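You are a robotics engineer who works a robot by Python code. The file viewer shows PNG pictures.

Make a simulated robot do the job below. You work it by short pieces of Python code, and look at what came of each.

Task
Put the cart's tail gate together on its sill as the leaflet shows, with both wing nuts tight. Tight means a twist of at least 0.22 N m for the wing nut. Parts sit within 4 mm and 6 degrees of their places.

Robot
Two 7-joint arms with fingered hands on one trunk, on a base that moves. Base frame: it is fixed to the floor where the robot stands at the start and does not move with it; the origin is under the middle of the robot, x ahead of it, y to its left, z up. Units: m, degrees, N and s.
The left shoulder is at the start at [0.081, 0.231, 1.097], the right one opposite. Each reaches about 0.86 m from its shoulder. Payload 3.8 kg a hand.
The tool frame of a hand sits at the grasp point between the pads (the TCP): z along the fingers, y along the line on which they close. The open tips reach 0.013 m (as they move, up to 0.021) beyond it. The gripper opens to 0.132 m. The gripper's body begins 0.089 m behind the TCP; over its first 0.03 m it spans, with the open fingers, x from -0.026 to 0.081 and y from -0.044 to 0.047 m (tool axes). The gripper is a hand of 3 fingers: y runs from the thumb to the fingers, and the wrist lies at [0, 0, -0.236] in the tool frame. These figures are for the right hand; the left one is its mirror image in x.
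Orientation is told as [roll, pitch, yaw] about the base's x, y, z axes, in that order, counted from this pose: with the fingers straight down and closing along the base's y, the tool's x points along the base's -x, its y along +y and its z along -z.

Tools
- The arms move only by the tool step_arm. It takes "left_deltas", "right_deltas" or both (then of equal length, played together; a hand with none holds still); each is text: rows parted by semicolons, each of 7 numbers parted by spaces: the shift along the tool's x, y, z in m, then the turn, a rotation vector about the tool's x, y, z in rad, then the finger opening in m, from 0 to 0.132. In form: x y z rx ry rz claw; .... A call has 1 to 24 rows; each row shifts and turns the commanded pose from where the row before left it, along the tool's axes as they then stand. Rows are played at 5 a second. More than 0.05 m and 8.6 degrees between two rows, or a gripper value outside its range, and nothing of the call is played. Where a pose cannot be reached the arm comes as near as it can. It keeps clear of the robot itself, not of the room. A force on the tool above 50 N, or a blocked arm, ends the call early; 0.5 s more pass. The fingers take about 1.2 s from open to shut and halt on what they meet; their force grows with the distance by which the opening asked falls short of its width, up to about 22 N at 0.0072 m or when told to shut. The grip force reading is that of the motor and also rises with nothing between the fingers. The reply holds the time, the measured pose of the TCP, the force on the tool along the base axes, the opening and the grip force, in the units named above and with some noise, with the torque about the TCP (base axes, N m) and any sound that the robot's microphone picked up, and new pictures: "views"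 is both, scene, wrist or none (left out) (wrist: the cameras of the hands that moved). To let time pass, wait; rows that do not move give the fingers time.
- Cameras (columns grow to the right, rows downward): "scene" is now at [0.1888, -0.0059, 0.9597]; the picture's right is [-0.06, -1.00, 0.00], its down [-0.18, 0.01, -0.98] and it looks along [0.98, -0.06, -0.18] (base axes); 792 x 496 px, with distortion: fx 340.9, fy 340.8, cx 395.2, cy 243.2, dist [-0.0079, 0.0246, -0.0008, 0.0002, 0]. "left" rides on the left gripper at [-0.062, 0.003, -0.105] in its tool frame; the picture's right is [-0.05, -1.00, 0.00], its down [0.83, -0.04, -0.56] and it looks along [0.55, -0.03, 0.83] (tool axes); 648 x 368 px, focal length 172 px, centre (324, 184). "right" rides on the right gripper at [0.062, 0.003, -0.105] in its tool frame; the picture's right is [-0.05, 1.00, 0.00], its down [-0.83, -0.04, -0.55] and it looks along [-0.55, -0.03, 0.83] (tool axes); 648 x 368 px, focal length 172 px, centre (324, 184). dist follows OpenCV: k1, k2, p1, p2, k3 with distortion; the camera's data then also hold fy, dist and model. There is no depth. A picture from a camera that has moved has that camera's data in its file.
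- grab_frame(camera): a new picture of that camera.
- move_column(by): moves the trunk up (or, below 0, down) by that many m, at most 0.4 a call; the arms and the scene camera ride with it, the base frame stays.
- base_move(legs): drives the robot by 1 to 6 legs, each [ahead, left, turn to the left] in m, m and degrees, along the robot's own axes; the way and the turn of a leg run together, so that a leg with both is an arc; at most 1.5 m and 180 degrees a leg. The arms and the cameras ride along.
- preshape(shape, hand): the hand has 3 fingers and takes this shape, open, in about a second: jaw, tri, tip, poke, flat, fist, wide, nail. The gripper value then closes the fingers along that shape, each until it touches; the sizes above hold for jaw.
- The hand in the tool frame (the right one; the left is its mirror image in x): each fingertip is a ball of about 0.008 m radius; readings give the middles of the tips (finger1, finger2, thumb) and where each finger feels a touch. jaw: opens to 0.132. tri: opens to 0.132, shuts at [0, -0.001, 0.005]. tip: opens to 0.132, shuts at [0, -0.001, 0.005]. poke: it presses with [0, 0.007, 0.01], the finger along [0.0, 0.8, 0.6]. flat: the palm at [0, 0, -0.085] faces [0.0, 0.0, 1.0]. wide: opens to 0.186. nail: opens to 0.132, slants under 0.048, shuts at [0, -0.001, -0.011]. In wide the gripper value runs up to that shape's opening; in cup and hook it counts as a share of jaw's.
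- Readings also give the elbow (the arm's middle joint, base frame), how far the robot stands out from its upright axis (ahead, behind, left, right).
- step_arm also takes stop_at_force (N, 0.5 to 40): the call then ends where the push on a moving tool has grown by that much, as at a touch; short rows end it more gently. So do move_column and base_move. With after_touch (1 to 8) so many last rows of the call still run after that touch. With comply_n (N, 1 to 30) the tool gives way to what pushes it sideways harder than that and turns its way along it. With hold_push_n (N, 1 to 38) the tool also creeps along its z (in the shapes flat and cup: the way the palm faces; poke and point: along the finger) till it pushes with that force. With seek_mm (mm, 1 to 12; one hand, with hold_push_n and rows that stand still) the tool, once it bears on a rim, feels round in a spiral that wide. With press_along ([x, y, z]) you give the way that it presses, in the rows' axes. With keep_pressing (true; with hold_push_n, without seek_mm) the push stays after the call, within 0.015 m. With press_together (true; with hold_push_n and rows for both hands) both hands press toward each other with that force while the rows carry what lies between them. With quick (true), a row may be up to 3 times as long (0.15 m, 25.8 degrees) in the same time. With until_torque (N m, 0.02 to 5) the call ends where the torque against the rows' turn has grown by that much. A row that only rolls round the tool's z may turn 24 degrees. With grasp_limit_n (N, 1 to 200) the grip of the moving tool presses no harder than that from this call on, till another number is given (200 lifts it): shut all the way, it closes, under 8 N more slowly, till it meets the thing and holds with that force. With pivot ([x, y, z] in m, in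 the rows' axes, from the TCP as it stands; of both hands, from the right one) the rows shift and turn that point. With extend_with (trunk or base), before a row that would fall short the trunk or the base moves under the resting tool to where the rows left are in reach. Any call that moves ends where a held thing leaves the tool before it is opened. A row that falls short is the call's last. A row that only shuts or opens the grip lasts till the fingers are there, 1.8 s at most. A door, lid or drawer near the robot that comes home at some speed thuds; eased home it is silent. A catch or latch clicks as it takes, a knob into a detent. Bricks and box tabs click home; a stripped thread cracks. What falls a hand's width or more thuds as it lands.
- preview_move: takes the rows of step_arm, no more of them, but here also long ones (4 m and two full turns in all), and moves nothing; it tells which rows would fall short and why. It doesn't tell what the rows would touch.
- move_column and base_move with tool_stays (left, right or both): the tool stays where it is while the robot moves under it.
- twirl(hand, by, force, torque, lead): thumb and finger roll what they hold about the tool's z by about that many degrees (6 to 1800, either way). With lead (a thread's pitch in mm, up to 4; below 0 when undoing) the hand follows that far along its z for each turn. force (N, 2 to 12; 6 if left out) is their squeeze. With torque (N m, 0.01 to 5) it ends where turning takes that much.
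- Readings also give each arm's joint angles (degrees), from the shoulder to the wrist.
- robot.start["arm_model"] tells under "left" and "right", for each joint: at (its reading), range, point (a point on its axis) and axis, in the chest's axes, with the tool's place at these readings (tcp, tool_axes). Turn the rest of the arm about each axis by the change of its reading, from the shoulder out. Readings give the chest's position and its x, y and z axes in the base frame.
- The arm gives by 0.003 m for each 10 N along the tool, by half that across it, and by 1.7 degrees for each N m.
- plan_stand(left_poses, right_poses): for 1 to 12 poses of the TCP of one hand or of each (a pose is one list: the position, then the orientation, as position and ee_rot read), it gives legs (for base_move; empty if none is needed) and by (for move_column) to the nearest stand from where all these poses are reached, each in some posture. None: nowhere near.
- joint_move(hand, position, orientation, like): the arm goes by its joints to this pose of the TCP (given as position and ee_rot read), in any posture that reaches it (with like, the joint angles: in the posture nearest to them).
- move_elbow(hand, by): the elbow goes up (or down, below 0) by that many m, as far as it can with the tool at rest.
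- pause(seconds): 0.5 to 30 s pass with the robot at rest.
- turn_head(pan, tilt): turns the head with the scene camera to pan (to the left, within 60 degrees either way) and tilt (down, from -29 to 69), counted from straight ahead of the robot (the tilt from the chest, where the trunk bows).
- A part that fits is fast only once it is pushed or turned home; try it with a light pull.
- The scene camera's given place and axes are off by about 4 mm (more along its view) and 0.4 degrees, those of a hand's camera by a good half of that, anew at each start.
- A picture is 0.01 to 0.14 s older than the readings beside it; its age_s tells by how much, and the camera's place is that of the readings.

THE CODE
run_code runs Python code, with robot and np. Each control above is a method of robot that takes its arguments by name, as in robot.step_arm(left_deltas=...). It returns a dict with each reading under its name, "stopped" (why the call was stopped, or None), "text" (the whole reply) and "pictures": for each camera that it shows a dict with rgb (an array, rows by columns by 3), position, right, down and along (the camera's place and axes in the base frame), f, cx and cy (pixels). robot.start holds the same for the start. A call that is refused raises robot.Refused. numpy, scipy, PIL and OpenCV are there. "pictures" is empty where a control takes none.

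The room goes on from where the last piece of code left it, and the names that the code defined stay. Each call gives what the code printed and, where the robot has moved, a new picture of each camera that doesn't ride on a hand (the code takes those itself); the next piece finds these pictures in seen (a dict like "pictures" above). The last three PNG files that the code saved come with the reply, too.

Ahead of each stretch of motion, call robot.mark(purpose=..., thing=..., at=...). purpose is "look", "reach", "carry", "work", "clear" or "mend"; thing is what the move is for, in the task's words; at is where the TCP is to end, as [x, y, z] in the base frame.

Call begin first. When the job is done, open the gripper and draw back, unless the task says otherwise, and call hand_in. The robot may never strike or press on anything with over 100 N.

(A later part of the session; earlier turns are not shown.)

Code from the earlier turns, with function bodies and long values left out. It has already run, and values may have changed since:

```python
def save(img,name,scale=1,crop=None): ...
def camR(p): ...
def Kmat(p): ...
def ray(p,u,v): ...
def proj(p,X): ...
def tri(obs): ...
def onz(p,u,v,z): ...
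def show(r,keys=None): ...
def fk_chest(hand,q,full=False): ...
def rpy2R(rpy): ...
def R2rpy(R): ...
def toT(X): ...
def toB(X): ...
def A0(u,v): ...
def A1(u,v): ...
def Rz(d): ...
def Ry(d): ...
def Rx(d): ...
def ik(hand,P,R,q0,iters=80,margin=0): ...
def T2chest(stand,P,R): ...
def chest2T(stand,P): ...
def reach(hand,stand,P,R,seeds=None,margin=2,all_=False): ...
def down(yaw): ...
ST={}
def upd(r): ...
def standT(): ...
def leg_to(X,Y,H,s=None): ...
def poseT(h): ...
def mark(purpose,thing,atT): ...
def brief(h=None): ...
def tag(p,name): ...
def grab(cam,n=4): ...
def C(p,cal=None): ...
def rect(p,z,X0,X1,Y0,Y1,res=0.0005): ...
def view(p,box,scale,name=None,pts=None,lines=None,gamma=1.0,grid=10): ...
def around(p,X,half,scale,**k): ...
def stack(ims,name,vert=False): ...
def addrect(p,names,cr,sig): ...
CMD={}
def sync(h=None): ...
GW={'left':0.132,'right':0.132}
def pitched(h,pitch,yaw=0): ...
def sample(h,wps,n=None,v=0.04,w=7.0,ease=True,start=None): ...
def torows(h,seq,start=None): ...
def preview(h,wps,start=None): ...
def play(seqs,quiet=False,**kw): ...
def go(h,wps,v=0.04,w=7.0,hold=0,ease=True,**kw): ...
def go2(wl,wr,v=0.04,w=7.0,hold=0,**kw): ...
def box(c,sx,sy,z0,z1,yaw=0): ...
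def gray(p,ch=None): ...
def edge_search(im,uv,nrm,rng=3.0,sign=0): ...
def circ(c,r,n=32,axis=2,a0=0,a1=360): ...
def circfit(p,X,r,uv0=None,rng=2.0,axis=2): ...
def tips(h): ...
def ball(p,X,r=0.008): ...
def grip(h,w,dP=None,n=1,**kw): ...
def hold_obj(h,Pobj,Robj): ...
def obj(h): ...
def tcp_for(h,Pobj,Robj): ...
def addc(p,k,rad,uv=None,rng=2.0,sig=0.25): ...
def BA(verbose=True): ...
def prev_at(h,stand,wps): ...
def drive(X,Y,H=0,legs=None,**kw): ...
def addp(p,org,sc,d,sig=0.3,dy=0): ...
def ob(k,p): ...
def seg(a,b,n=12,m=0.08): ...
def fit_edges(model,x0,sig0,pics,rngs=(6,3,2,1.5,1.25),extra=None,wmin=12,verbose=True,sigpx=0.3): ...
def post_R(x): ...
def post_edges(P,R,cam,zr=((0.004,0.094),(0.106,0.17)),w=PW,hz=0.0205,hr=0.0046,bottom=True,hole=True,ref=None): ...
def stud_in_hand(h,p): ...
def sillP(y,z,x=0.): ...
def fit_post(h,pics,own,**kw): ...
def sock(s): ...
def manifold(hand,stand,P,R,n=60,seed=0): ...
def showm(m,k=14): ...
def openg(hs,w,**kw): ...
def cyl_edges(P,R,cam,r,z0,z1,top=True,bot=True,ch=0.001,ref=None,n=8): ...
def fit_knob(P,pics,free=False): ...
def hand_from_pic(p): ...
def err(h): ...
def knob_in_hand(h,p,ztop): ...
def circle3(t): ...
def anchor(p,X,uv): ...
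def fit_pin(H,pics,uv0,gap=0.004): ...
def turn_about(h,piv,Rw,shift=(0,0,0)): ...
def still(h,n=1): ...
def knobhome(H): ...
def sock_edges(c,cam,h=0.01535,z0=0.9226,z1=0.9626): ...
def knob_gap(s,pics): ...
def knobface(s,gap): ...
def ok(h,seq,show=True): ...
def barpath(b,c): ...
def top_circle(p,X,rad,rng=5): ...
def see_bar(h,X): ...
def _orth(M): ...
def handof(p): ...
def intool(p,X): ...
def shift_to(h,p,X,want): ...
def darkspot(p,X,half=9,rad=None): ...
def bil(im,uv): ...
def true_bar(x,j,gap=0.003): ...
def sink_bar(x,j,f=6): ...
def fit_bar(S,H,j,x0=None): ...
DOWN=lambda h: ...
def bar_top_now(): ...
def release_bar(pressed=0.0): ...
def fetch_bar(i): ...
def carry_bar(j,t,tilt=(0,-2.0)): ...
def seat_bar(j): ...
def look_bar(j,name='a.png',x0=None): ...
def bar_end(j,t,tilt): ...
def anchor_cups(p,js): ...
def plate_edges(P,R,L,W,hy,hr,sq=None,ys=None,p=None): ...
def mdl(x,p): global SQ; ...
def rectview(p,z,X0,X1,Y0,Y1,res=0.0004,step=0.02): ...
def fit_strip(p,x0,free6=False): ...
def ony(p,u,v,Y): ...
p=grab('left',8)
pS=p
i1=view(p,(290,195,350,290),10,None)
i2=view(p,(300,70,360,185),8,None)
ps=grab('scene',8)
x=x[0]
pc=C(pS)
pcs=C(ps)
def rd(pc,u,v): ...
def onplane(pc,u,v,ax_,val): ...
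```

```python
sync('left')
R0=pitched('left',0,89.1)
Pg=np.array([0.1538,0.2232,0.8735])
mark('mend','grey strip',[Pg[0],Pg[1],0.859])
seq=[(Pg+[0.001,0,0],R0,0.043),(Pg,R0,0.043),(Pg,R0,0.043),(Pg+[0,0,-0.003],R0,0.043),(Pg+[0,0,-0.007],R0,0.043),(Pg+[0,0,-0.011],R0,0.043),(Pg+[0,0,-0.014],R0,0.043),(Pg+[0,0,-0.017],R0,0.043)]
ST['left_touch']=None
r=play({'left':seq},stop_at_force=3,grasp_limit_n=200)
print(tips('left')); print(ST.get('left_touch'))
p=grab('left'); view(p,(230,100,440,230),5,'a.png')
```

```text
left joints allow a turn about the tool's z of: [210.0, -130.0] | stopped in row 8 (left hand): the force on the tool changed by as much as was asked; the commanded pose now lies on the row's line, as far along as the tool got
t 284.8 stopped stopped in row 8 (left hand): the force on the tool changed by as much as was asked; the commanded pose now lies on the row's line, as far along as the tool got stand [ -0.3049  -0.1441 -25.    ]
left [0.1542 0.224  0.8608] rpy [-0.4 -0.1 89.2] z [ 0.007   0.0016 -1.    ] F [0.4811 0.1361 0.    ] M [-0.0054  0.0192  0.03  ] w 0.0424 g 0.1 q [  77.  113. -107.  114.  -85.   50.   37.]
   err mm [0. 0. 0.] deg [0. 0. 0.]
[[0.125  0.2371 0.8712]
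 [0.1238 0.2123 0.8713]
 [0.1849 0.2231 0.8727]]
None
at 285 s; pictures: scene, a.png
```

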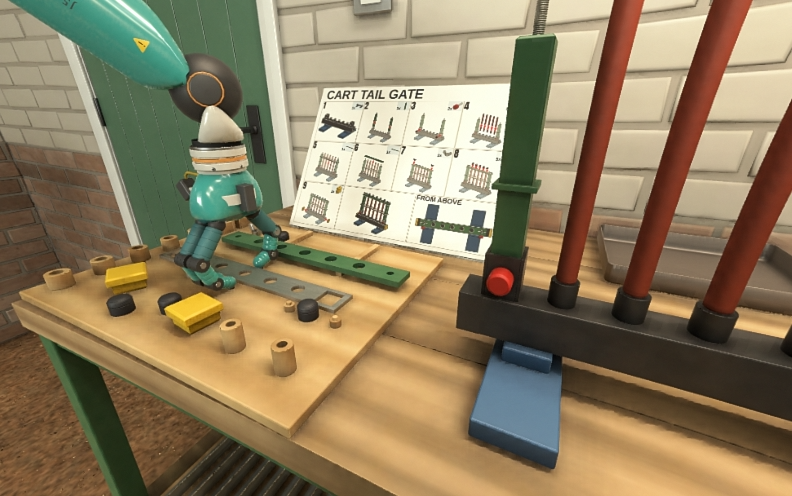

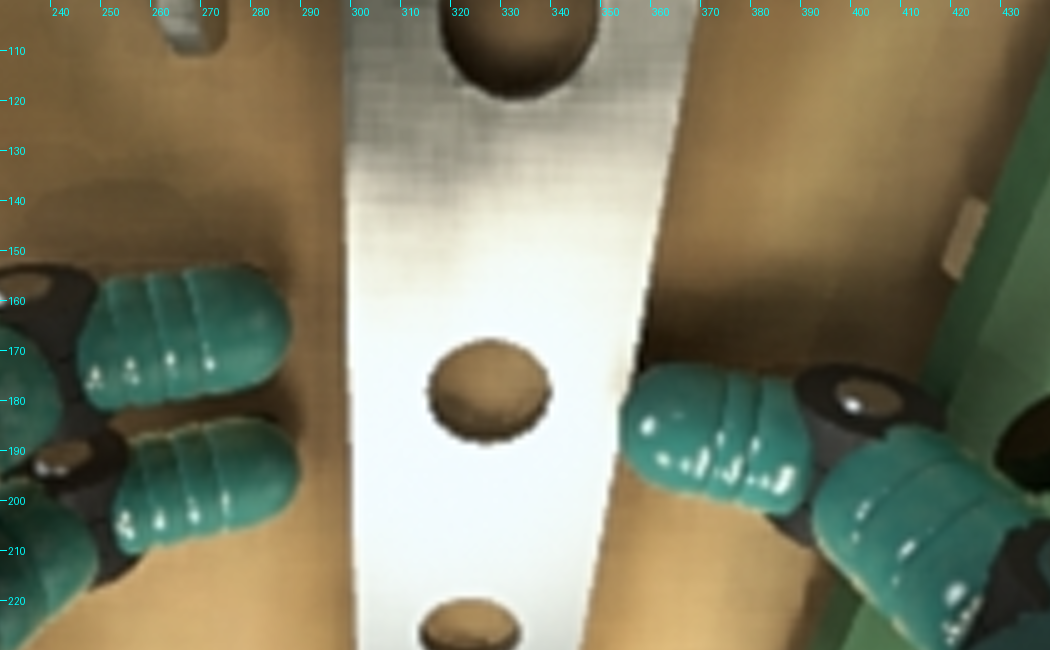

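```python
P0,R0=CMD['left']; P0=P0.copy()
print(Ry(1.0)@np.array([1,0,0]))
R1=Ry(1.0)@pitched('left',0,89.1); print(R1[:,2])
seq=[(P0,R1,0.043),(P0,R1,0.043),(P0,R1,0.0),(P0+[0.001,0,0],R1,0.0),(P0+[0.0015,0,0],R1,0.0),(P0+[0.0015,0,0],R1,0.0),(P0+[0.0015,0,0],R1,0.0)]
assert R1[0,2]<0
r=play({'left':seq},hold_push_n=6)
print(tips('left')); print(ST.get('left_touch')); print(ST['left_fingertips'])
p=grab('left'); view(p,(230,100,440,230),5,'a.png')
```

```text
[ 0.9998  0.     -0.0175]
[-0.0175  0.     -0.9998]
left_mean force: [-1.96, 0.14, 6.01] | left_touch: [[-0.0128, 0.0177, -0.0085], [0.0121, 0.0166, -0.0081], [-0.0003, -0.0206, -0.009]] | right_mean force: [-0.02, -0.34, 0.17] | left joints allow a turn about the tool's z of: [200.0, -130.0]
t 286.4 stopped None stand [ -0.3049  -0.1441 -25.    ]
left [0.1556 0.2226 0.8592] rpy [ 1.   0.  89.1] z [-0.0175  0.0003 -0.9998] F [-1.387   0.1271  5.1   ] M [-0.0069 -0.0123  0.02  ] w 0.0319 g 4.7 q [  77.  112. -107.  113.  -83.   52.   36.]
   err mm [0. 0. 0.] deg [0. 0. 0.]
[[0.1339 0.234  0.8704]
 [0.1339 0.2111 0.8702]
 [0.183  0.2223 0.8717]]
[[-0.0128, 0.0177, -0.0085], [0.0121, 0.0166, -0.0081], [-0.0003, -0.0206, -0.009]]
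[[-0.0111, 0.022, -0.0108], [0.0118, 0.0217, -0.0106], [-0.0002, -0.0272, -0.013]]
at 286 s; pictures: scene, a.png
```

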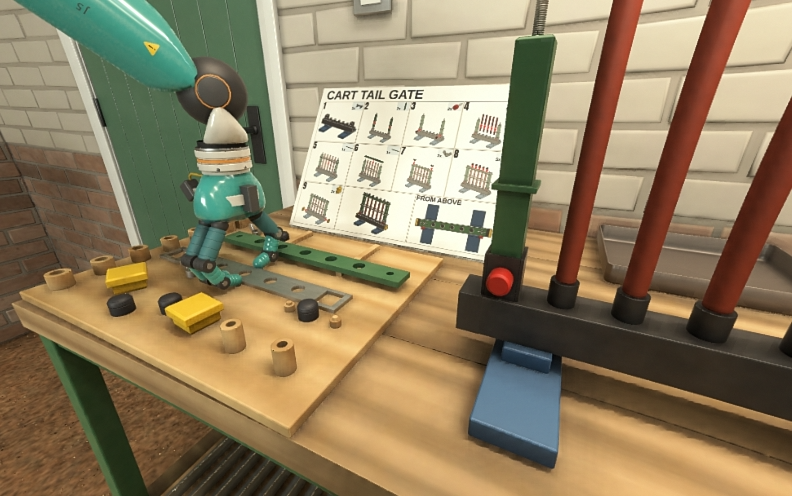

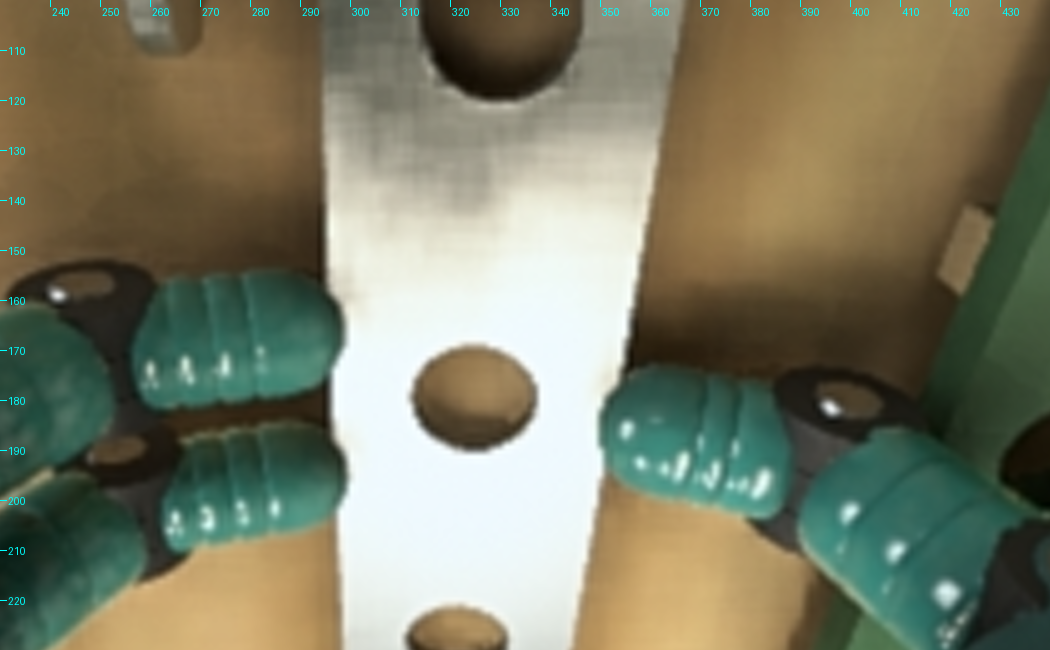

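```python
P0,R0=CMD['left']; P0=P0.copy()
r=play({'left':[(P0,R0,0.0)]*4},hold_push_n=6,grasp_limit_n=20)
print(r['text'])
```

```text
left_mean force: [-1.5, 0.3, 5.59] | left_touch: [[-0.0119, 0.017, -0.007], [0.0119, 0.0177, -0.0072], [0.0001, -0.0216, -0.0086]] | right_mean force: [0.02, 0.1, 0.08] | left joints allow a turn about the tool's z of: [200.0, -130.0]
t 287.5 stopped None stand [ -0.3049  -0.1441 -25.    ]
left [0.1556 0.2225 0.8592] rpy [ 0.9  0.  89.1] z [-0.0157  0.0002 -0.9999] F [-1.111   0.6209  8.2   ] M [-0.0027  0.0096  0.01  ] w 0.0316 g 4.7 q [  77.  112. -107.  113.  -83.   51.   36.]
   err mm [0. 0. 0.] deg [0. 0. 0.]
time_s: 287.5
left_position: [0.7113, 0.0977, 0.8592]
left_ee_rot: [0.9, 0.0, 73.3]
left_ft_force: [-0.9, 0.9, 8.2]
left_mean force: [-1.5, 0.3, 5.59]
left_ft_torque: [0.0, 0.01, 0.01]
left_gripper_width: 0.0316
left_grip_force: 4.7
left_shape: nail
left_fingertips: [[-0.0111, 0.022, -0.0108], [0.0118, 0.0217, -0.0106], [-0.0002, -0.0272, -0.013]]
left_touch: [[-0.0119, 0.017, -0.007], [0.0119, 0.0177, -0.0072], [0.0001, -0.0216, -0.0086]]
left_joint angles: [77.0, 111.9, -107.1, 112.6, -83.2, 51.4, 35.7]
left_elbow: [0.551, 0.2637, 1.2798]
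right_position: [0.2607, -0.6534, 1.0841]
right_ee_rot: [0.1, 25.3, 139.1]
right_ft_force: [-0.4, 0.5, 0.3]
right_mean force: [0.02, 0.1, 0.08]
right_ft_torque: [0.01, 0.02, 0.0]
right_gripper_width: 0.0401
right_grip_force: 0.0
right_shape: jaw
right_fingertips: [[0.0121, 0.0277, 0.0055], [-0.0122, 0.0284, 0.0048], [0.0007, -0.0285, 0.004]]
right_joint angles: [43.3, 80.2, -7.9, 126.8, 81.3, -98.9, 139.9]
right_elbow: [-0.0828, -0.6305, 1.1672]
left joints allow a turn about the tool's z of: [200.0, -130.0]
trunk travel left (down, up): [-0.482, -0.001]
robot x, y, heading: [0.1684, -0.1296, -40.8]
stands out: [0.44, 0.28, 0.615, 0.615]
chest position: [0.1526, -0.1179, 1.184]
chest axes: [[0.7509, -0.6499, -0.1175], [0.6545, 0.7561, 0.0004], [0.0886, -0.0772, 0.9931]]
head pan, tilt: [51.6, 22.0]
stops so far: 1
at 288 s; pictures: scene
```

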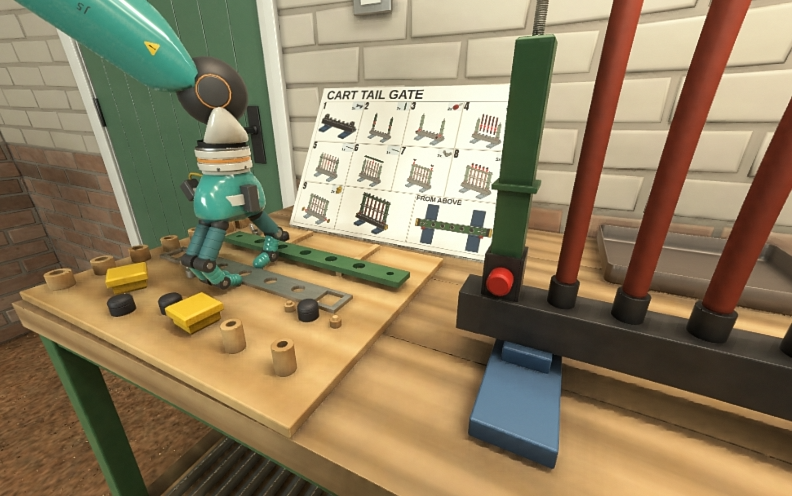

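```python
pr=grab('right'); i1=view(pr,(180,100,480,340),3,None)
ps=grab('scene',8); i2=view(ps,(160,210,300,310),6,None)
stack([i1,i2],'a.png')
```

```text
at 288 s; pictures: a.png
```

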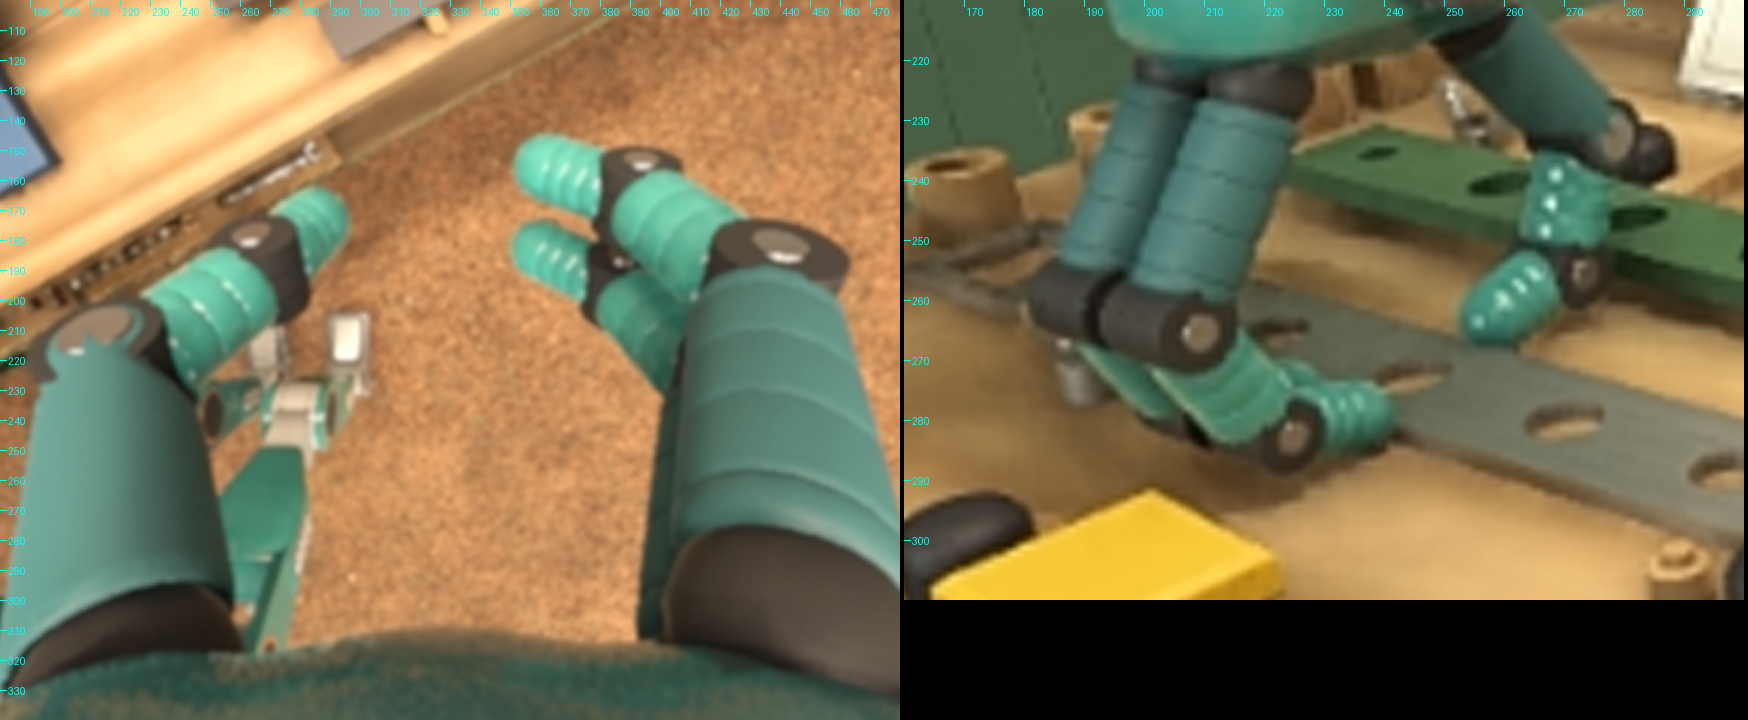

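```python
import types
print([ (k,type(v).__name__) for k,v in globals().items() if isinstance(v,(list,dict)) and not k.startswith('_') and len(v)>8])
print(ST.get('right_touch'))
# tray edges from the scene picture
pcs=C(ps)
for nm,u,v in [('front right corner',292,430),('back right corner',440,258),('front left',22,296)]:
    print(nm,onz(pcs,u,v,0.857).round(3))
for nm,u,v in [('foot front left',472,422),('foot front right',556,452),('foot mid left',497,342)]:
    print(nm,onz(pcs,u,v,0.857).round(3))
```

```text
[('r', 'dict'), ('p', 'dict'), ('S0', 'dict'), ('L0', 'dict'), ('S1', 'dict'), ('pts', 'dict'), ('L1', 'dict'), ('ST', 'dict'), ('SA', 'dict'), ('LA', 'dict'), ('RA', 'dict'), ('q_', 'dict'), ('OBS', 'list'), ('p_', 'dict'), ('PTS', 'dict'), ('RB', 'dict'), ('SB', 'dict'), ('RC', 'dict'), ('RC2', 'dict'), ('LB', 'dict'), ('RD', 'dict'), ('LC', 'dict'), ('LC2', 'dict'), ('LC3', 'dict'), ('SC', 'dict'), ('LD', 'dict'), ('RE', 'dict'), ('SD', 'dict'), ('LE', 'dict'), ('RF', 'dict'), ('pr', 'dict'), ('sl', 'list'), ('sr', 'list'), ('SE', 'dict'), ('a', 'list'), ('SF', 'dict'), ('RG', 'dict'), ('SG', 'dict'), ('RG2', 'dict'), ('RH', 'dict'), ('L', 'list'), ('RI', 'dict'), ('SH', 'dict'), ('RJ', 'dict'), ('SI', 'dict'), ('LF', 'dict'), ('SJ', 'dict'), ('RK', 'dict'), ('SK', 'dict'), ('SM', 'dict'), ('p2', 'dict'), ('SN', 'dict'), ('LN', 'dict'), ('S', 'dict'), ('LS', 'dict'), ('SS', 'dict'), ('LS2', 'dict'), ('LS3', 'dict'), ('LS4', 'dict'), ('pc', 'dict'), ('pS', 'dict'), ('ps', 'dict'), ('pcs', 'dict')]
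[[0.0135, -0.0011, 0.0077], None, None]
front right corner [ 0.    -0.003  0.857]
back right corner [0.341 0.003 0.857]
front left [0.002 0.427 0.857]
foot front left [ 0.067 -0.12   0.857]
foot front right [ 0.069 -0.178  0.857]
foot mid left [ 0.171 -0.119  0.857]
at 288 s; pictures: none, as the robot has not moved
```

```python
P0,R0=CMD['left']; P0=P0.copy()
mark('carry','grey strip',[0.1556,0.2225,0.885])
r=play({'left':[(P0+[0,0,dz],R0,0.0) for dz in (0.002,0.004,0.007,0.011,0.016,0.021,0.021)]})
print(tips('left')); print(ST.get('left_touch'))
p=grab('left'); view(p,(180,0,480,330),3,'a.png')
```

```text
left joints allow a turn about the tool's z of: [200.0, -130.0] | stopped in row 6 (left hand): the held thing left the tool; the commanded pose is now the measured one
t 289.1 stopped stopped in row 6 (left hand): the held thing left the tool; the commanded pose is now the measured one stand [ -0.3049  -0.1441 -25.    ]
left [0.1565 0.2231 0.8707] rpy [ 1.   0.  89.1] z [-0.0175  0.0003 -0.9998] F [-0.7299 -0.7262 -0.1   ] M [-0.0316  0.0015  0.01  ] w 0.0139 g 0.1 q [  77.  113. -106.  113.  -82.   53.   35.]
   err mm [0. 0. 0.] deg [0. 0. 0.]
[[0.1434 0.2354 0.8814]
 [0.1433 0.2108 0.8822]
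 [0.1754 0.2231 0.8826]]
[[-0.0119, 0.017, -0.007], [0.0119, 0.0177, -0.0072], [0.0001, -0.0216, -0.0086]]
at 289 s; pictures: scene, a.png
```

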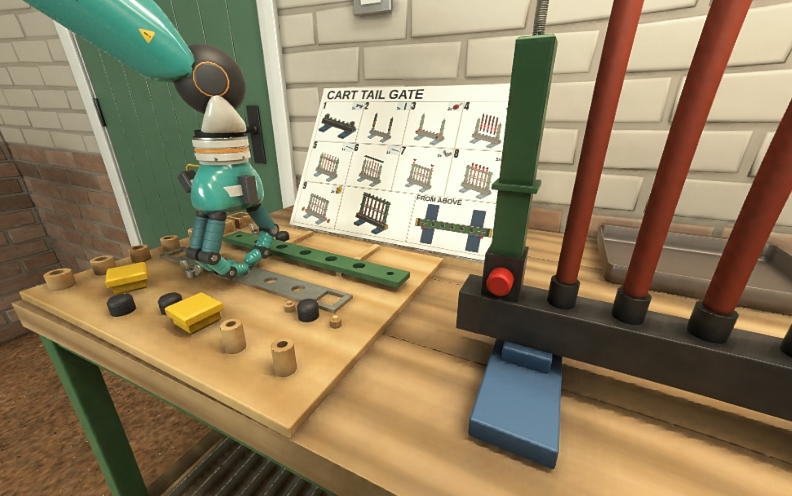

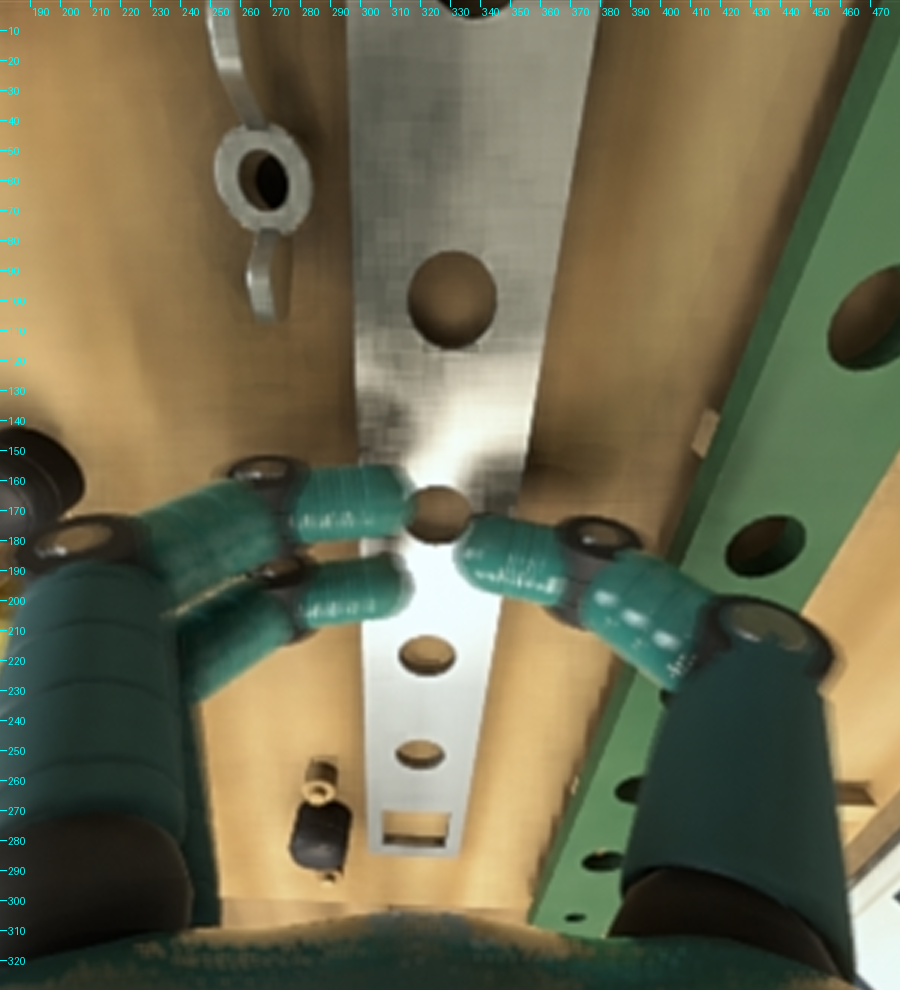

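```python
p=grab('left',6); x=fit_strip(p,x,False)[0]; print(x.round(4))
sync('left')
R0=pitched('left',0,89.1)
mark('mend','grey strip',[x[0],x[1],0.872])
r=go('left',[(np.array([x[0],x[1],0.912]),R0,0.03)],v=0.02)
r=robot.preshape(shape='jaw',hand='left'); upd(r); GW['left']=0.132
print(brief('left'))
Pa=np.array([x[0],x[1],0.912])
seq=[(Pa,R0,0.046)]*3+[(Pa+[0,0,-d],R0,0.046) for d in (0.004,0.012,0.020,0.026,0.028,0.028)]
r=play({'left':seq})
print(ST['left_fingertips'])
p=grab('left',6); view(p,(180,0,480,330),3,'a.png')
x=fit_strip(p,x,False)[0]; print(x.round(4), intool(C(p),x[:3]))
```

```text
[ 0.1569  0.2243  0.8625  0.1165 -0.4555 -0.9848]
left joints allow a turn about the tool's z of: [200.0, -130.0]
t 290.5 stopped None stand [ -0.305   -0.1441 -25.    ]
left [0.1571 0.2249 0.9143] rpy [ 0.  -0.1 89.1] z [ 0.      0.0017 -1.    ] F [-0.797  -0.1216  0.4   ] M [ 0.0439 -0.0084 -0.02  ] w 0.0273 g 0.0 q [  80.  118. -100.  115.  -80.   60.   34.]
   err mm [0.196 0.569 2.3  ] deg [ 0.1    -0.0016 -0.    ]
t 291.4 stopped None stand [ -0.305   -0.1441 -25.    ]
left [0.1573 0.2248 0.9142] rpy [ 0.   0.  89.1] z [ 0.  0. -1.] F [0.0418 0.2197 0.    ] M [ 0.0439 -0.0084 -0.02  ] w 0.1253 g 0.1 q [  80.  118. -100.  115.  -80.   60.   34.]
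None
left joints allow a turn about the tool's z of: [200.0, -130.0]
t 295.3 stopped None stand [ -0.305   -0.1441 -25.    ]
left [0.1557 0.2251 0.8859] rpy [ 0.1 -0.1 89.1] z [-0.0017  0.0018 -1.    ] F [ 0.4248 -0.3994 -0.1   ] M [ 0.0082 -0.0289  0.01  ] w 0.046 g 0.2 q [  77.  115. -103.  114.  -82.   55.   35.]
   err mm [-1.2182  0.7924  1.9   ] deg [0.1016 0.0984 0.0001]
[[-0.0119, 0.0299, 0.005], [0.0119, 0.0296, 0.0048], [-0.0001, -0.0313, 0.0047]]
[ 0.1589  0.2246  0.864   0.154  -0.4569 -0.792 ] [ 0.1226 -0.557   0.0203]
at 295 s; pictures: scene, a.png
```

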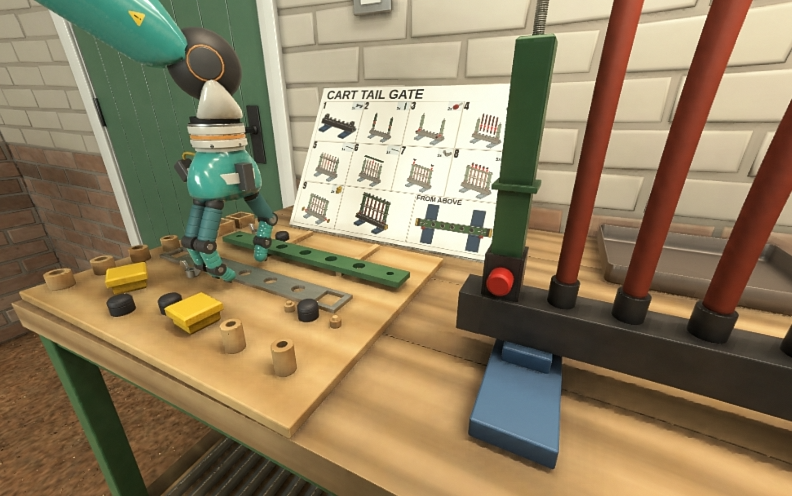

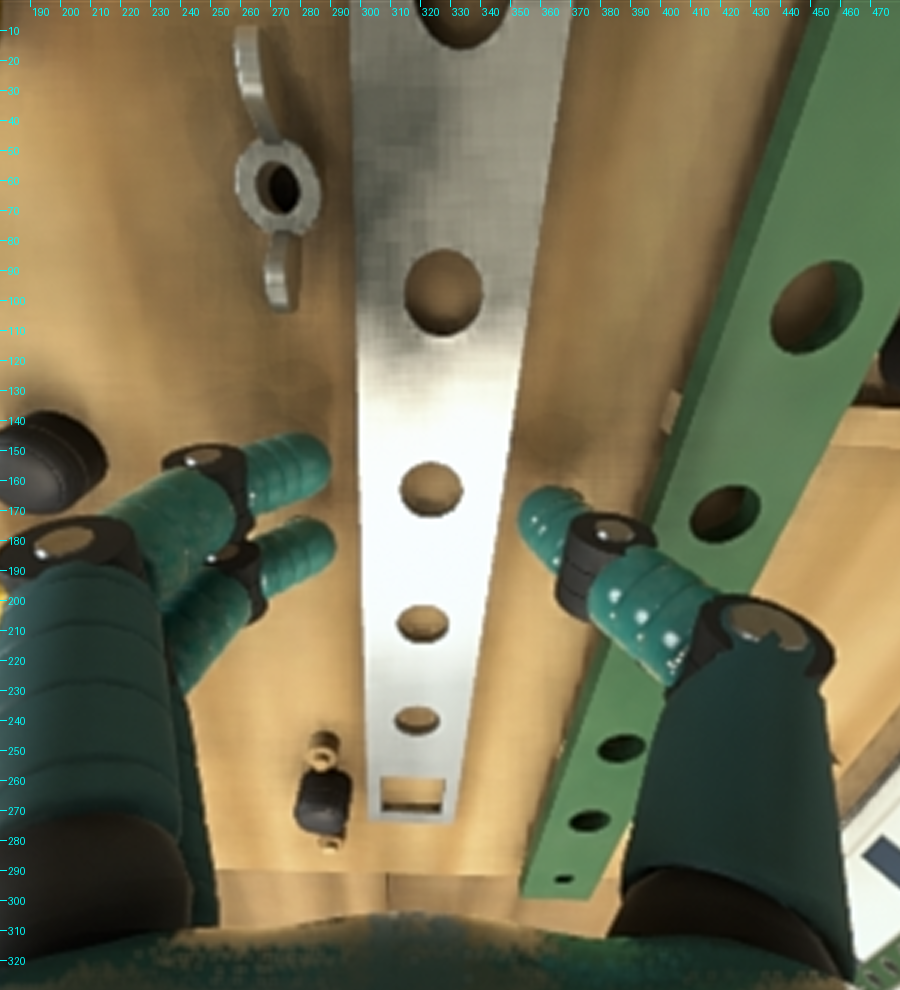

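```python
P0,R0=CMD['left']; P0=P0.copy()
ST['left_touch']=None
r=play({'left':[(P0+[0.0005,0,-d],R0,0.046) for d in (0.004,0.008,0.011,0.014,0.017)]},stop_at_force=3)
P0,R0=CMD['left']; P0=P0.copy()
r=play({'left':[(P0,R0,0.046)]*3},hold_push_n=10)
print(ST['left_fingertips'],ST['left_touch'])
p=grab('left',6); view(p,(230,100,440,230),5,'a.png')
```

```text
left joints allow a turn about the tool's z of: [200.0, -130.0] | stopped in row 4 (left hand): the force on the tool changed by as much as was asked; the commanded pose now lies on the row's line, as far along as the tool got
t 296.6 stopped stopped in row 4 (left hand): the force on the tool changed by as much as was asked; the commanded pose now lies on the row's line, as far along as the tool got stand [ -0.3049  -0.1441 -25.    ]
left [0.1579 0.2245 0.8765] rpy [ 0.1  0.  89.1] z [-0.0017  0.     -1.    ] F [-0.0018 -0.728  -0.9   ] M [-0.0042 -0.022  -0.01  ] w 0.0463 g 0.0 q [  76.  114. -103.  114.  -83.   54.   35.]
   err mm [0. 0. 0.] deg [0. 0. 0.]
left_mean force: [-0.32, 0.81, 7.56] | left_touch: [[-0.0115, 0.0312, 0.0144], [0.0118, 0.031, 0.0145], [0.0, -0.0361, 0.0144]] | right_mean force: [-0.07, 0.21, 0.08] | left joints allow a turn about the tool's z of: [200.0, -130.0]
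t 297.8 stopped None stand [ -0.305   -0.1441 -25.    ]
left [0.1578 0.2237 0.8764] rpy [ 0.1 -0.1 89.2] z [-0.0017  0.0018 -1.    ] F [ 0.1507 -0.1652 10.4   ] M [ 0.0294  0.2266 -0.03  ] w 0.0463 g 0.1 q [  76.  114. -103.  114.  -83.   54.   35.]
   err mm [0. 0. 0.] deg [0. 0. 0.]
[[-0.0118, 0.0304, 0.005], [0.0121, 0.0309, 0.005], [-0.0001, -0.0313, 0.0047]] [[-0.0115, 0.0312, 0.0144], [0.0118, 0.031, 0.0145], [0.0, -0.0361, 0.0144]]
at 298 s; pictures: scene, a.png
```

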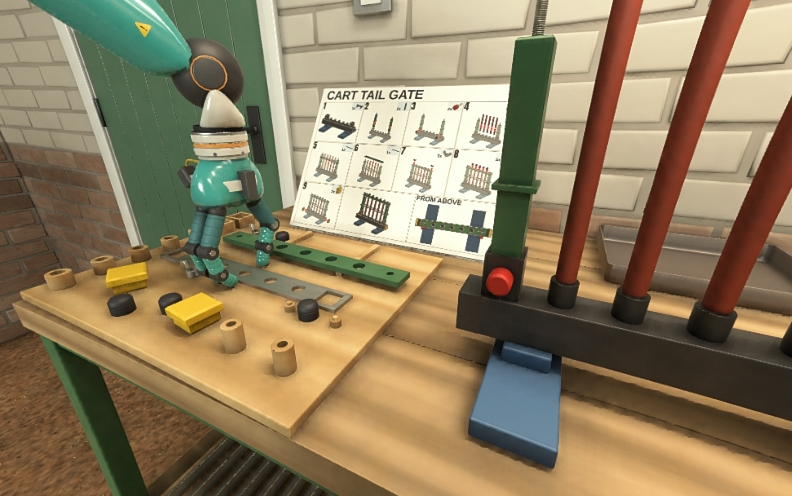

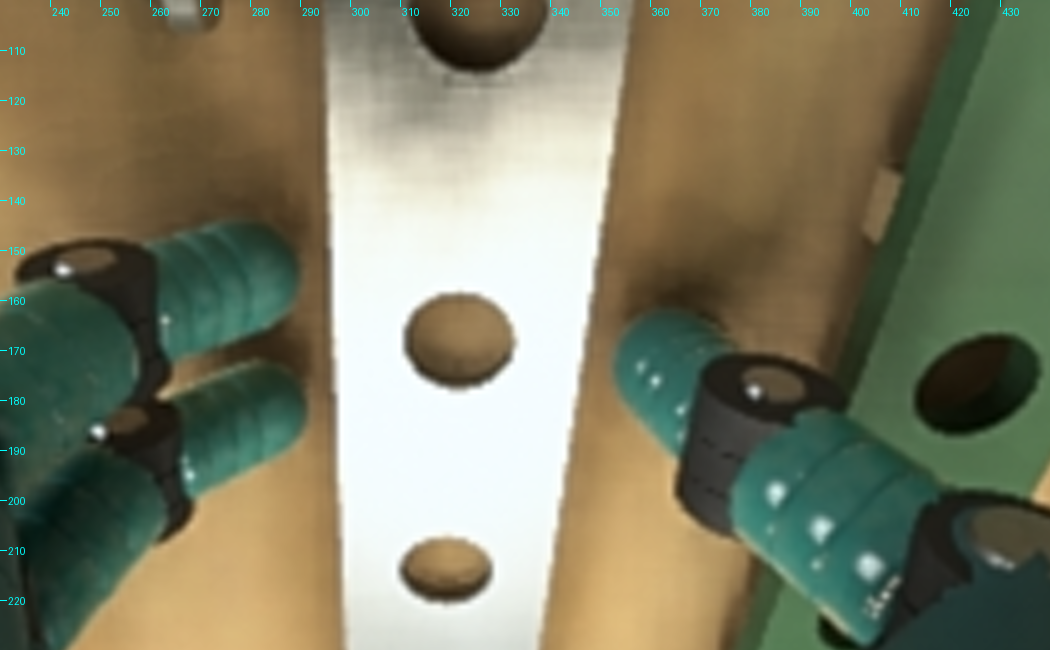

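```python
p=grab('left',8); pc=C(p)
view(p,(260,230,400,310),8,'a.png')
x=fit_strip(p,x,False)[0]; print(x.round(4))
print('chest',toT(np.array(ST['chest position'])))
for pit,yw in [(20,0),(35,0),(35,20),(45,20),(30,45),(0,90),(20,90)]:
    R=pitched('right',pit,yw)
    q=reach('right',standT() if callable(standT) else standT,np.array([0.165,-0.03,0.878]),R,all_=True)
    print(pit,yw,R[:,2].round(2),R[:,0].round(2), None if q is None or len(q)==0 else np.round(q,0)[:4] if not isinstance(q,tuple) else q)
```

```text
[ 0.1576  0.224   0.8642  0.1389 -0.4545 -0.7916]
chest [-0.3245 -0.1378  1.1837]
Traceback (most recent call last):
  File "code116", line 8, in <module>
    print(pit,yw,R[:,2].round(2),R[:,0].round(2), None if q is None or len(q)==0 else np.round(q,0)[:4] if not isinstance(q,tuple) else q)
                                                                                      ~~~~~~~~^^^^^
ValueError: setting an array element with a sequence. The requested array has an inhomogeneous shape after 2 dimensions. The detected shape was (5, 2) + inhomogeneous part.
at 298 s; pictures: a.png
```

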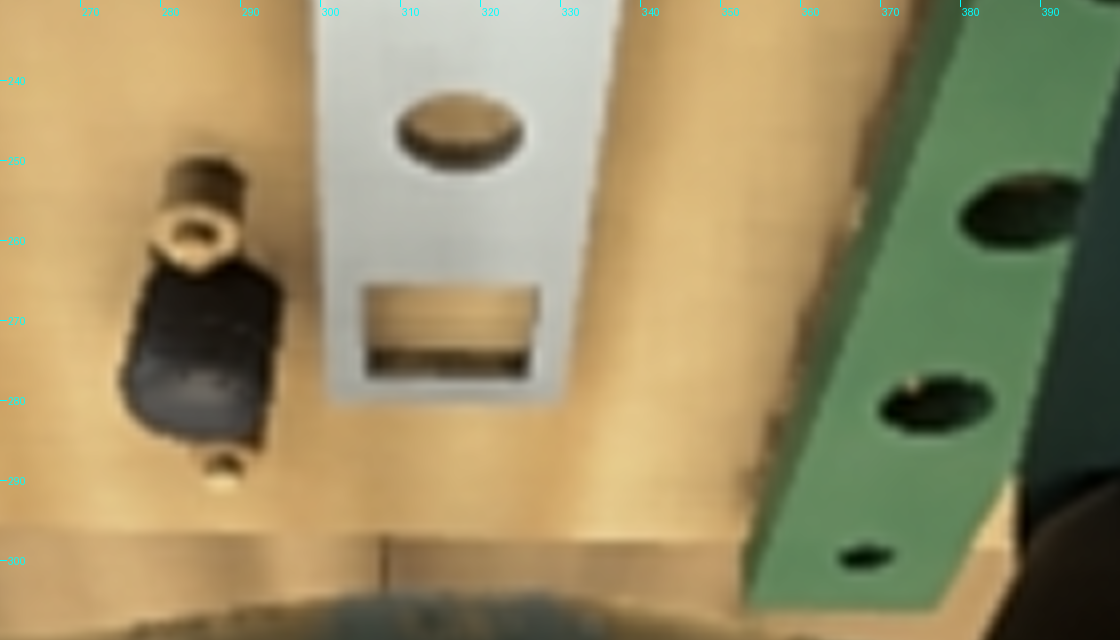

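```python
for u,v in [(270,296.6),(320,297.2),(350,297.6)]: print('edge',onz(pc,u,v,0.8598).round(4))
print('strip end',onz(pc,315.5,280.6,0.8642).round(4))
print('cap base near',onz(pc,287,261,0.86).round(4),'cap right',onz(pc,295.5,268,0.862).round(4))
ps=grab('scene',8); pcs=C(ps)
view(ps,(260,380,330,450),10,'a.png')
sT=standT() if callable(standT) else standT
for pit,yw in [(20,0),(35,0),(35,20),(45,20),(30,45),(30,-20)]:
    R=pitched('right',pit,yw)
    print(pit,yw,R[:,2].round(2),R[:,0].round(2))
    preview('right',[(np.array([0.02,-0.30,1.02]),pitched('right',pit,yw/2-10)),(np.array([0.06,-0.03,0.96]),R),(np.array([0.165,-0.03,0.878]),R)])
```

```text
edge [ 0.0876 -0.      0.8598]
edge [0.1627 0.001  0.8598]
edge [0.2082 0.0014 0.8598]
strip end [0.1553 0.0578 0.8642]
cap base near [0.1203 0.0937 0.86  ] cap right [0.1302 0.0825 0.862 ]
20 0 [ 0.34  0.   -0.94] [ 0.94 -0.    0.34]
every row is in reach
right fingertips at the last pose, as now bent (base frame): [[0.655, -0.18, 0.89], [0.633, -0.174, 0.881], [0.659, -0.122, 0.886]]
35 0 [ 0.57  0.   -0.82] [ 0.82 -0.    0.57]
right hand would fall short: row 1, 2 (row 1: joint 6, 7 at its end (1 is at the shoulder); short by 0.038 m and 2.0 degrees; another posture of the arm reaches the last pose; with extend_with the robot looks for a place from which the rows are in reach)
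right fingertips at the last pose, as now bent (base frame): [[0.655, -0.18, 0.893], [0.636, -0.175, 0.879], [0.66, -0.122, 0.887]]
35 20 [ 0.54  0.2  -0.82] [0.77 0.28 0.57]
every row is in reach
right fingertips at the last pose, as now bent (base frame): [[0.665, -0.177, 0.893], [0.645, -0.178, 0.879], [0.65, -0.121, 0.887]]
45 20 [ 0.66  0.24 -0.71] [0.66 0.24 0.71]
right hand would fall short: row 1, 2, 3 (row 1: joint 4, 6 at its end (1 is at the shoulder); short by 0.169 m and 16.0 degrees; another posture of the arm reaches the last pose; with extend_with the robot looks for a place from which the rows are in reach)
right fingertips at the last pose, as now bent (base frame): [[0.664, -0.177, 0.895], [0.647, -0.178, 0.878], [0.651, -0.12, 0.887]]
30 45 [ 0.35  0.35 -0.87] [0.61 0.61 0.5 ]
every row is in reach
right fingertips at the last pose, as now bent (base frame): [[0.675, -0.168, 0.892], [0.657, -0.178, 0.88], [0.637, -0.123, 0.887]]
30 -20 [ 0.47 -0.17 -0.87] [ 0.81 -0.3   0.5 ]
right hand would fall short: row 1, 2, 3 (row 1: joint 6, 7 at its end (1 is at the shoulder); short by 0.133 m and 3.0 degrees; another posture of the arm reaches the last pose; with extend_with the robot looks for a place from which the rows are in reach)
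right fingertips at the last pose, as now bent (base frame): [[0.644, -0.18, 0.892], [0.627, -0.168, 0.88], [0.669, -0.127, 0.887]]
at 298 s; pictures: scene, a.png
```

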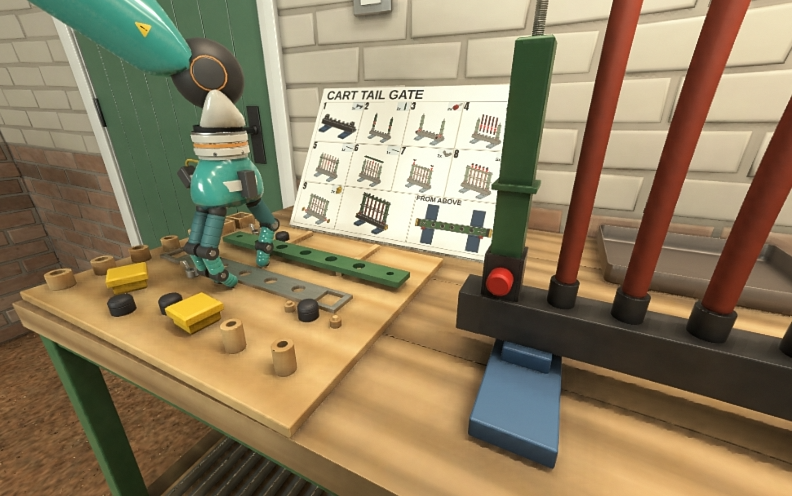

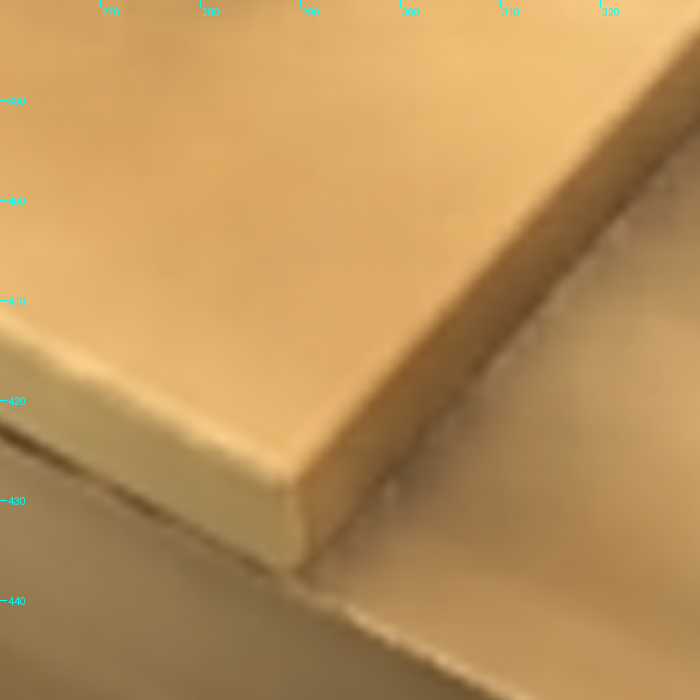

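```python
def rolled(a,yaw=90):
    return Ry(-a)@pitched('right',0,yaw)
for a,yw in [(25,90),(25,75),(30,75),(20,90)]:
    R=rolled(a,yw); print(a,yw,R[:,2].round(2),R[:,0].round(2),R[:,1].round(2))
    preview('right',[(np.array([0.02,-0.30,1.02]),rolled(25,20)),(np.array([0.07,-0.045,0.96]),R),(np.array([0.165,-0.04,0.878]),R)])
P0,R0=CMD['left']; P0=P0.copy()
mark('work','grey strip',[0.164,0.122,P0[2]])
r=play({'left':[(P0,R0,0.0)]*3},hold_push_n=6,grasp_limit_n=7)
print(ST['left_fingertips'],ST['left_touch'])
```

```text
25 90 [ 0.42  0.   -0.91] [0. 1. 0.] [ 0.91 -0.    0.42]
every row is in reach
right fingertips at the last pose, as now bent (base frame): [[0.677, -0.155, 0.897], [0.67, -0.178, 0.897], [0.624, -0.152, 0.874]]
25 75 [ 0.42  0.   -0.91] [0.23 0.97 0.11] [ 0.88 -0.26  0.41]
every row is in reach
right fingertips at the last pose, as now bent (base frame): [[0.677, -0.163, 0.898], [0.665, -0.184, 0.896], [0.626, -0.146, 0.875]]
30 75 [ 0.5   0.   -0.87] [0.22 0.97 0.13] [ 0.84 -0.26  0.48]
every row is in reach
right fingertips at the last pose, as now bent (base frame): [[0.676, -0.163, 0.901], [0.664, -0.184, 0.898], [0.628, -0.146, 0.873]]
20 90 [ 0.34  0.   -0.94] [0. 1. 0.] [ 0.94 -0.    0.34]
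every row is in reach
right fingertips at the last pose, as now bent (base frame): [[0.677, -0.155, 0.895], [0.671, -0.178, 0.895], [0.622, -0.152, 0.877]]
left_mean force: [-0.5, 0.28, 6.88] | left_touch: [[-0.0122, 0.0193, 0.0099], [0.0123, 0.0214, 0.0122], [-0.0006, -0.0231, 0.0113]] | right_mean force: [-0.18, 0.07, -0.03] | left joints allow a turn about the tool's z of: [200.0, -130.0]
t 298.9 stopped None stand [ -0.305   -0.1441 -25.    ]
left [0.1582 0.2233 0.8769] rpy [-0.1  0.  89.1] z [ 0.0017 -0.     -1.    ] F [-0.7425 -0.314   4.9   ] M [ 0.0054 -0.0192 -0.02  ] w 0.0314 g 4.5 q [  76.  114. -103.  114.  -83.   54.   35.]
   err mm [0. 0. 0.] deg [0. 0. 0.]
[[-0.0124, 0.0237, 0.0045], [0.0112, 0.0252, 0.0052], [-0.0007, -0.0238, 0.0038]] [[-0.0122, 0.0193, 0.0099], [0.0123, 0.0214, 0.0122], [-0.0006, -0.0231, 0.0113]]
at 299 s; pictures: scene
```

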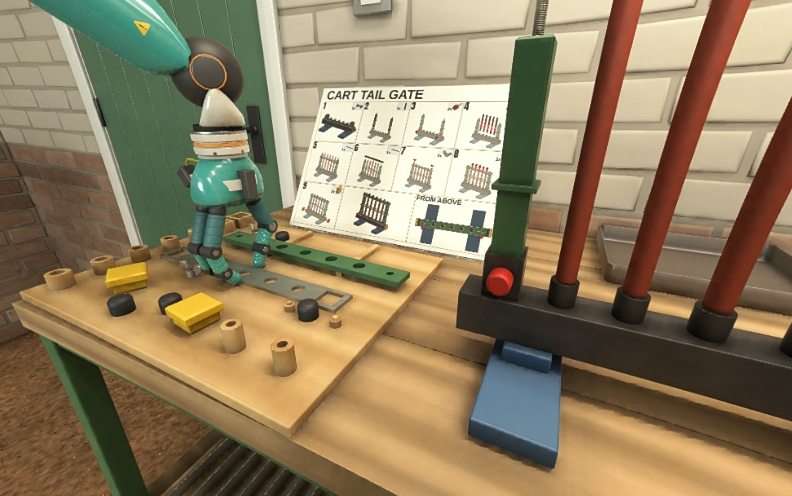

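```python
P0,R0=CMD['left']; P0=P0.copy()
P1=np.array([0.165,0.1225,P0[2]])
fr=[0.03,0.10,0.2,0.32,0.44,0.56,0.68,0.80,0.9,0.97,1.0]
seq=[(np.array([P0[0]+(P1[0]-P0[0])*min(1,f*1.5),P0[1]+(P1[1]-P0[1])*f,P0[2]]),R0,0.0) for f in fr]
r=play({'left':seq},hold_push_n=6)
print(ST['left_fingertips'],ST['left_touch'])
p=grab('left',6); view(p,(180,0,480,330),3,'a.png')
x0=x.copy(); x0[:2]=poseT('left')[0][:2]
x=fit_strip(p,x0,False)[0]; print(x.round(4))
```

```text
left_touch: [[-0.013, 0.0188, 0.0119], [0.0099, 0.0181, 0.0125], [0.003, -0.0203, 0.0132]] | left joints allow a turn about the tool's z of: [220.0, -110.0]
t 301.4 stopped None stand [ -0.305   -0.1441 -25.    ]
left [0.1642 0.1251 0.8795] rpy [ 0.  -0.1 89.4] z [ 0.      0.0017 -1.    ] F [-1.2416  3.2861  5.7   ] M [0.0154 0.1291 0.    ] w 0.0265 g 6.3 q [ 78. 104. -97. 120. -89.  59.  55.]
   err mm [0. 0. 0.] deg [0. 0. 0.]
[[-0.0118, 0.0195, 0.0042], [0.0123, 0.0188, 0.0034], [0.0002, -0.0191, 0.0033]] [[-0.013, 0.0188, 0.0119], [0.0099, 0.0181, 0.0125], [0.003, -0.0203, 0.0132]]
[ 0.165   0.1307  0.8645  0.1379 -0.4548 -0.2673]
at 301 s; pictures: scene, a.png
```

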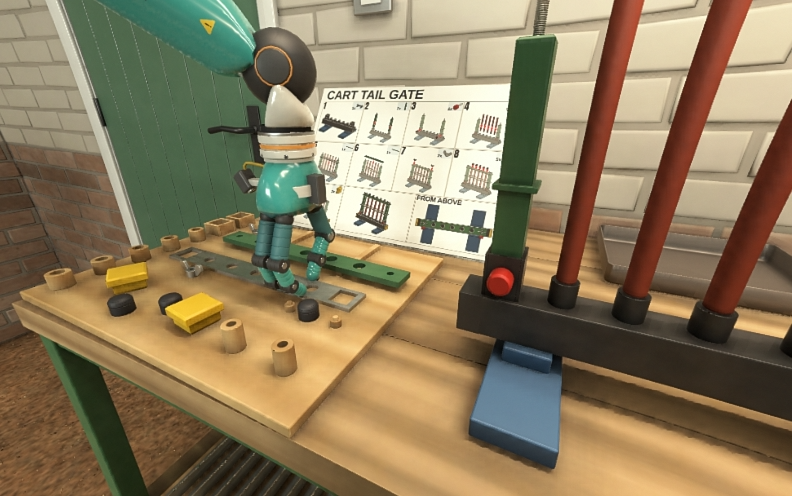

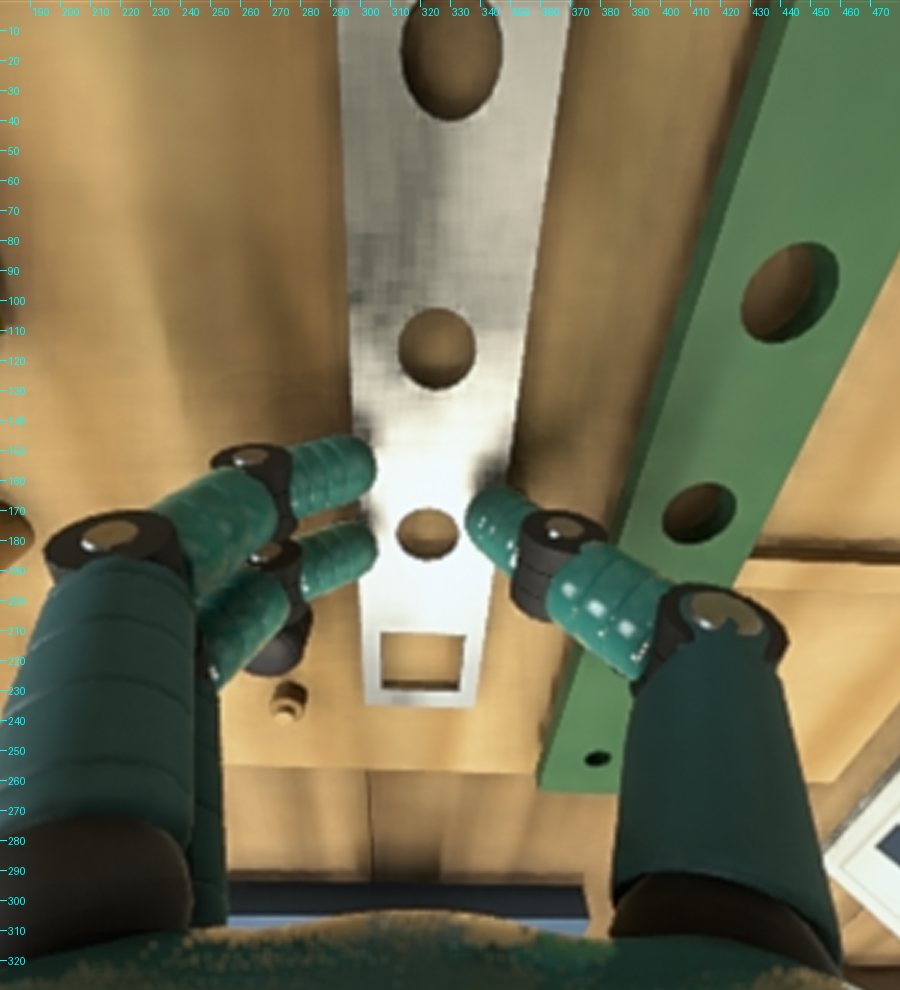

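```python
pc=C(p)
A=onz(pc,322.5,177.5,0.8642); print('hole',A.round(4),'end',onz(pc,320,235,0.8642).round(4))
def strip_model(x,p=None,ys=(-0.16,0.16),hy=(-0.096,-0.048,0,0.048,0.096)):
    pass
x0=x.copy(); x0[1]=A[1]+0.096
res=fit_strip(p,x0,False); x=res[0]; print(x.round(4))
view(p,(180,0,480,330),3,'a.png',lines=res[1])
print('peg',onz(pc,276,234,0.873).round(4),'cap',onz(pc,272,214,0.876).round(4))
```

```text
hole [0.1649 0.1143 0.8642] end [0.165  0.0442 0.8642]
[ 0.1653  0.2093  0.864   0.1626 -0.4564 -0.2301]
peg [0.1227 0.0545 0.873 ] cap [0.1233 0.0834 0.876 ]
at 301 s; pictures: a.png
```

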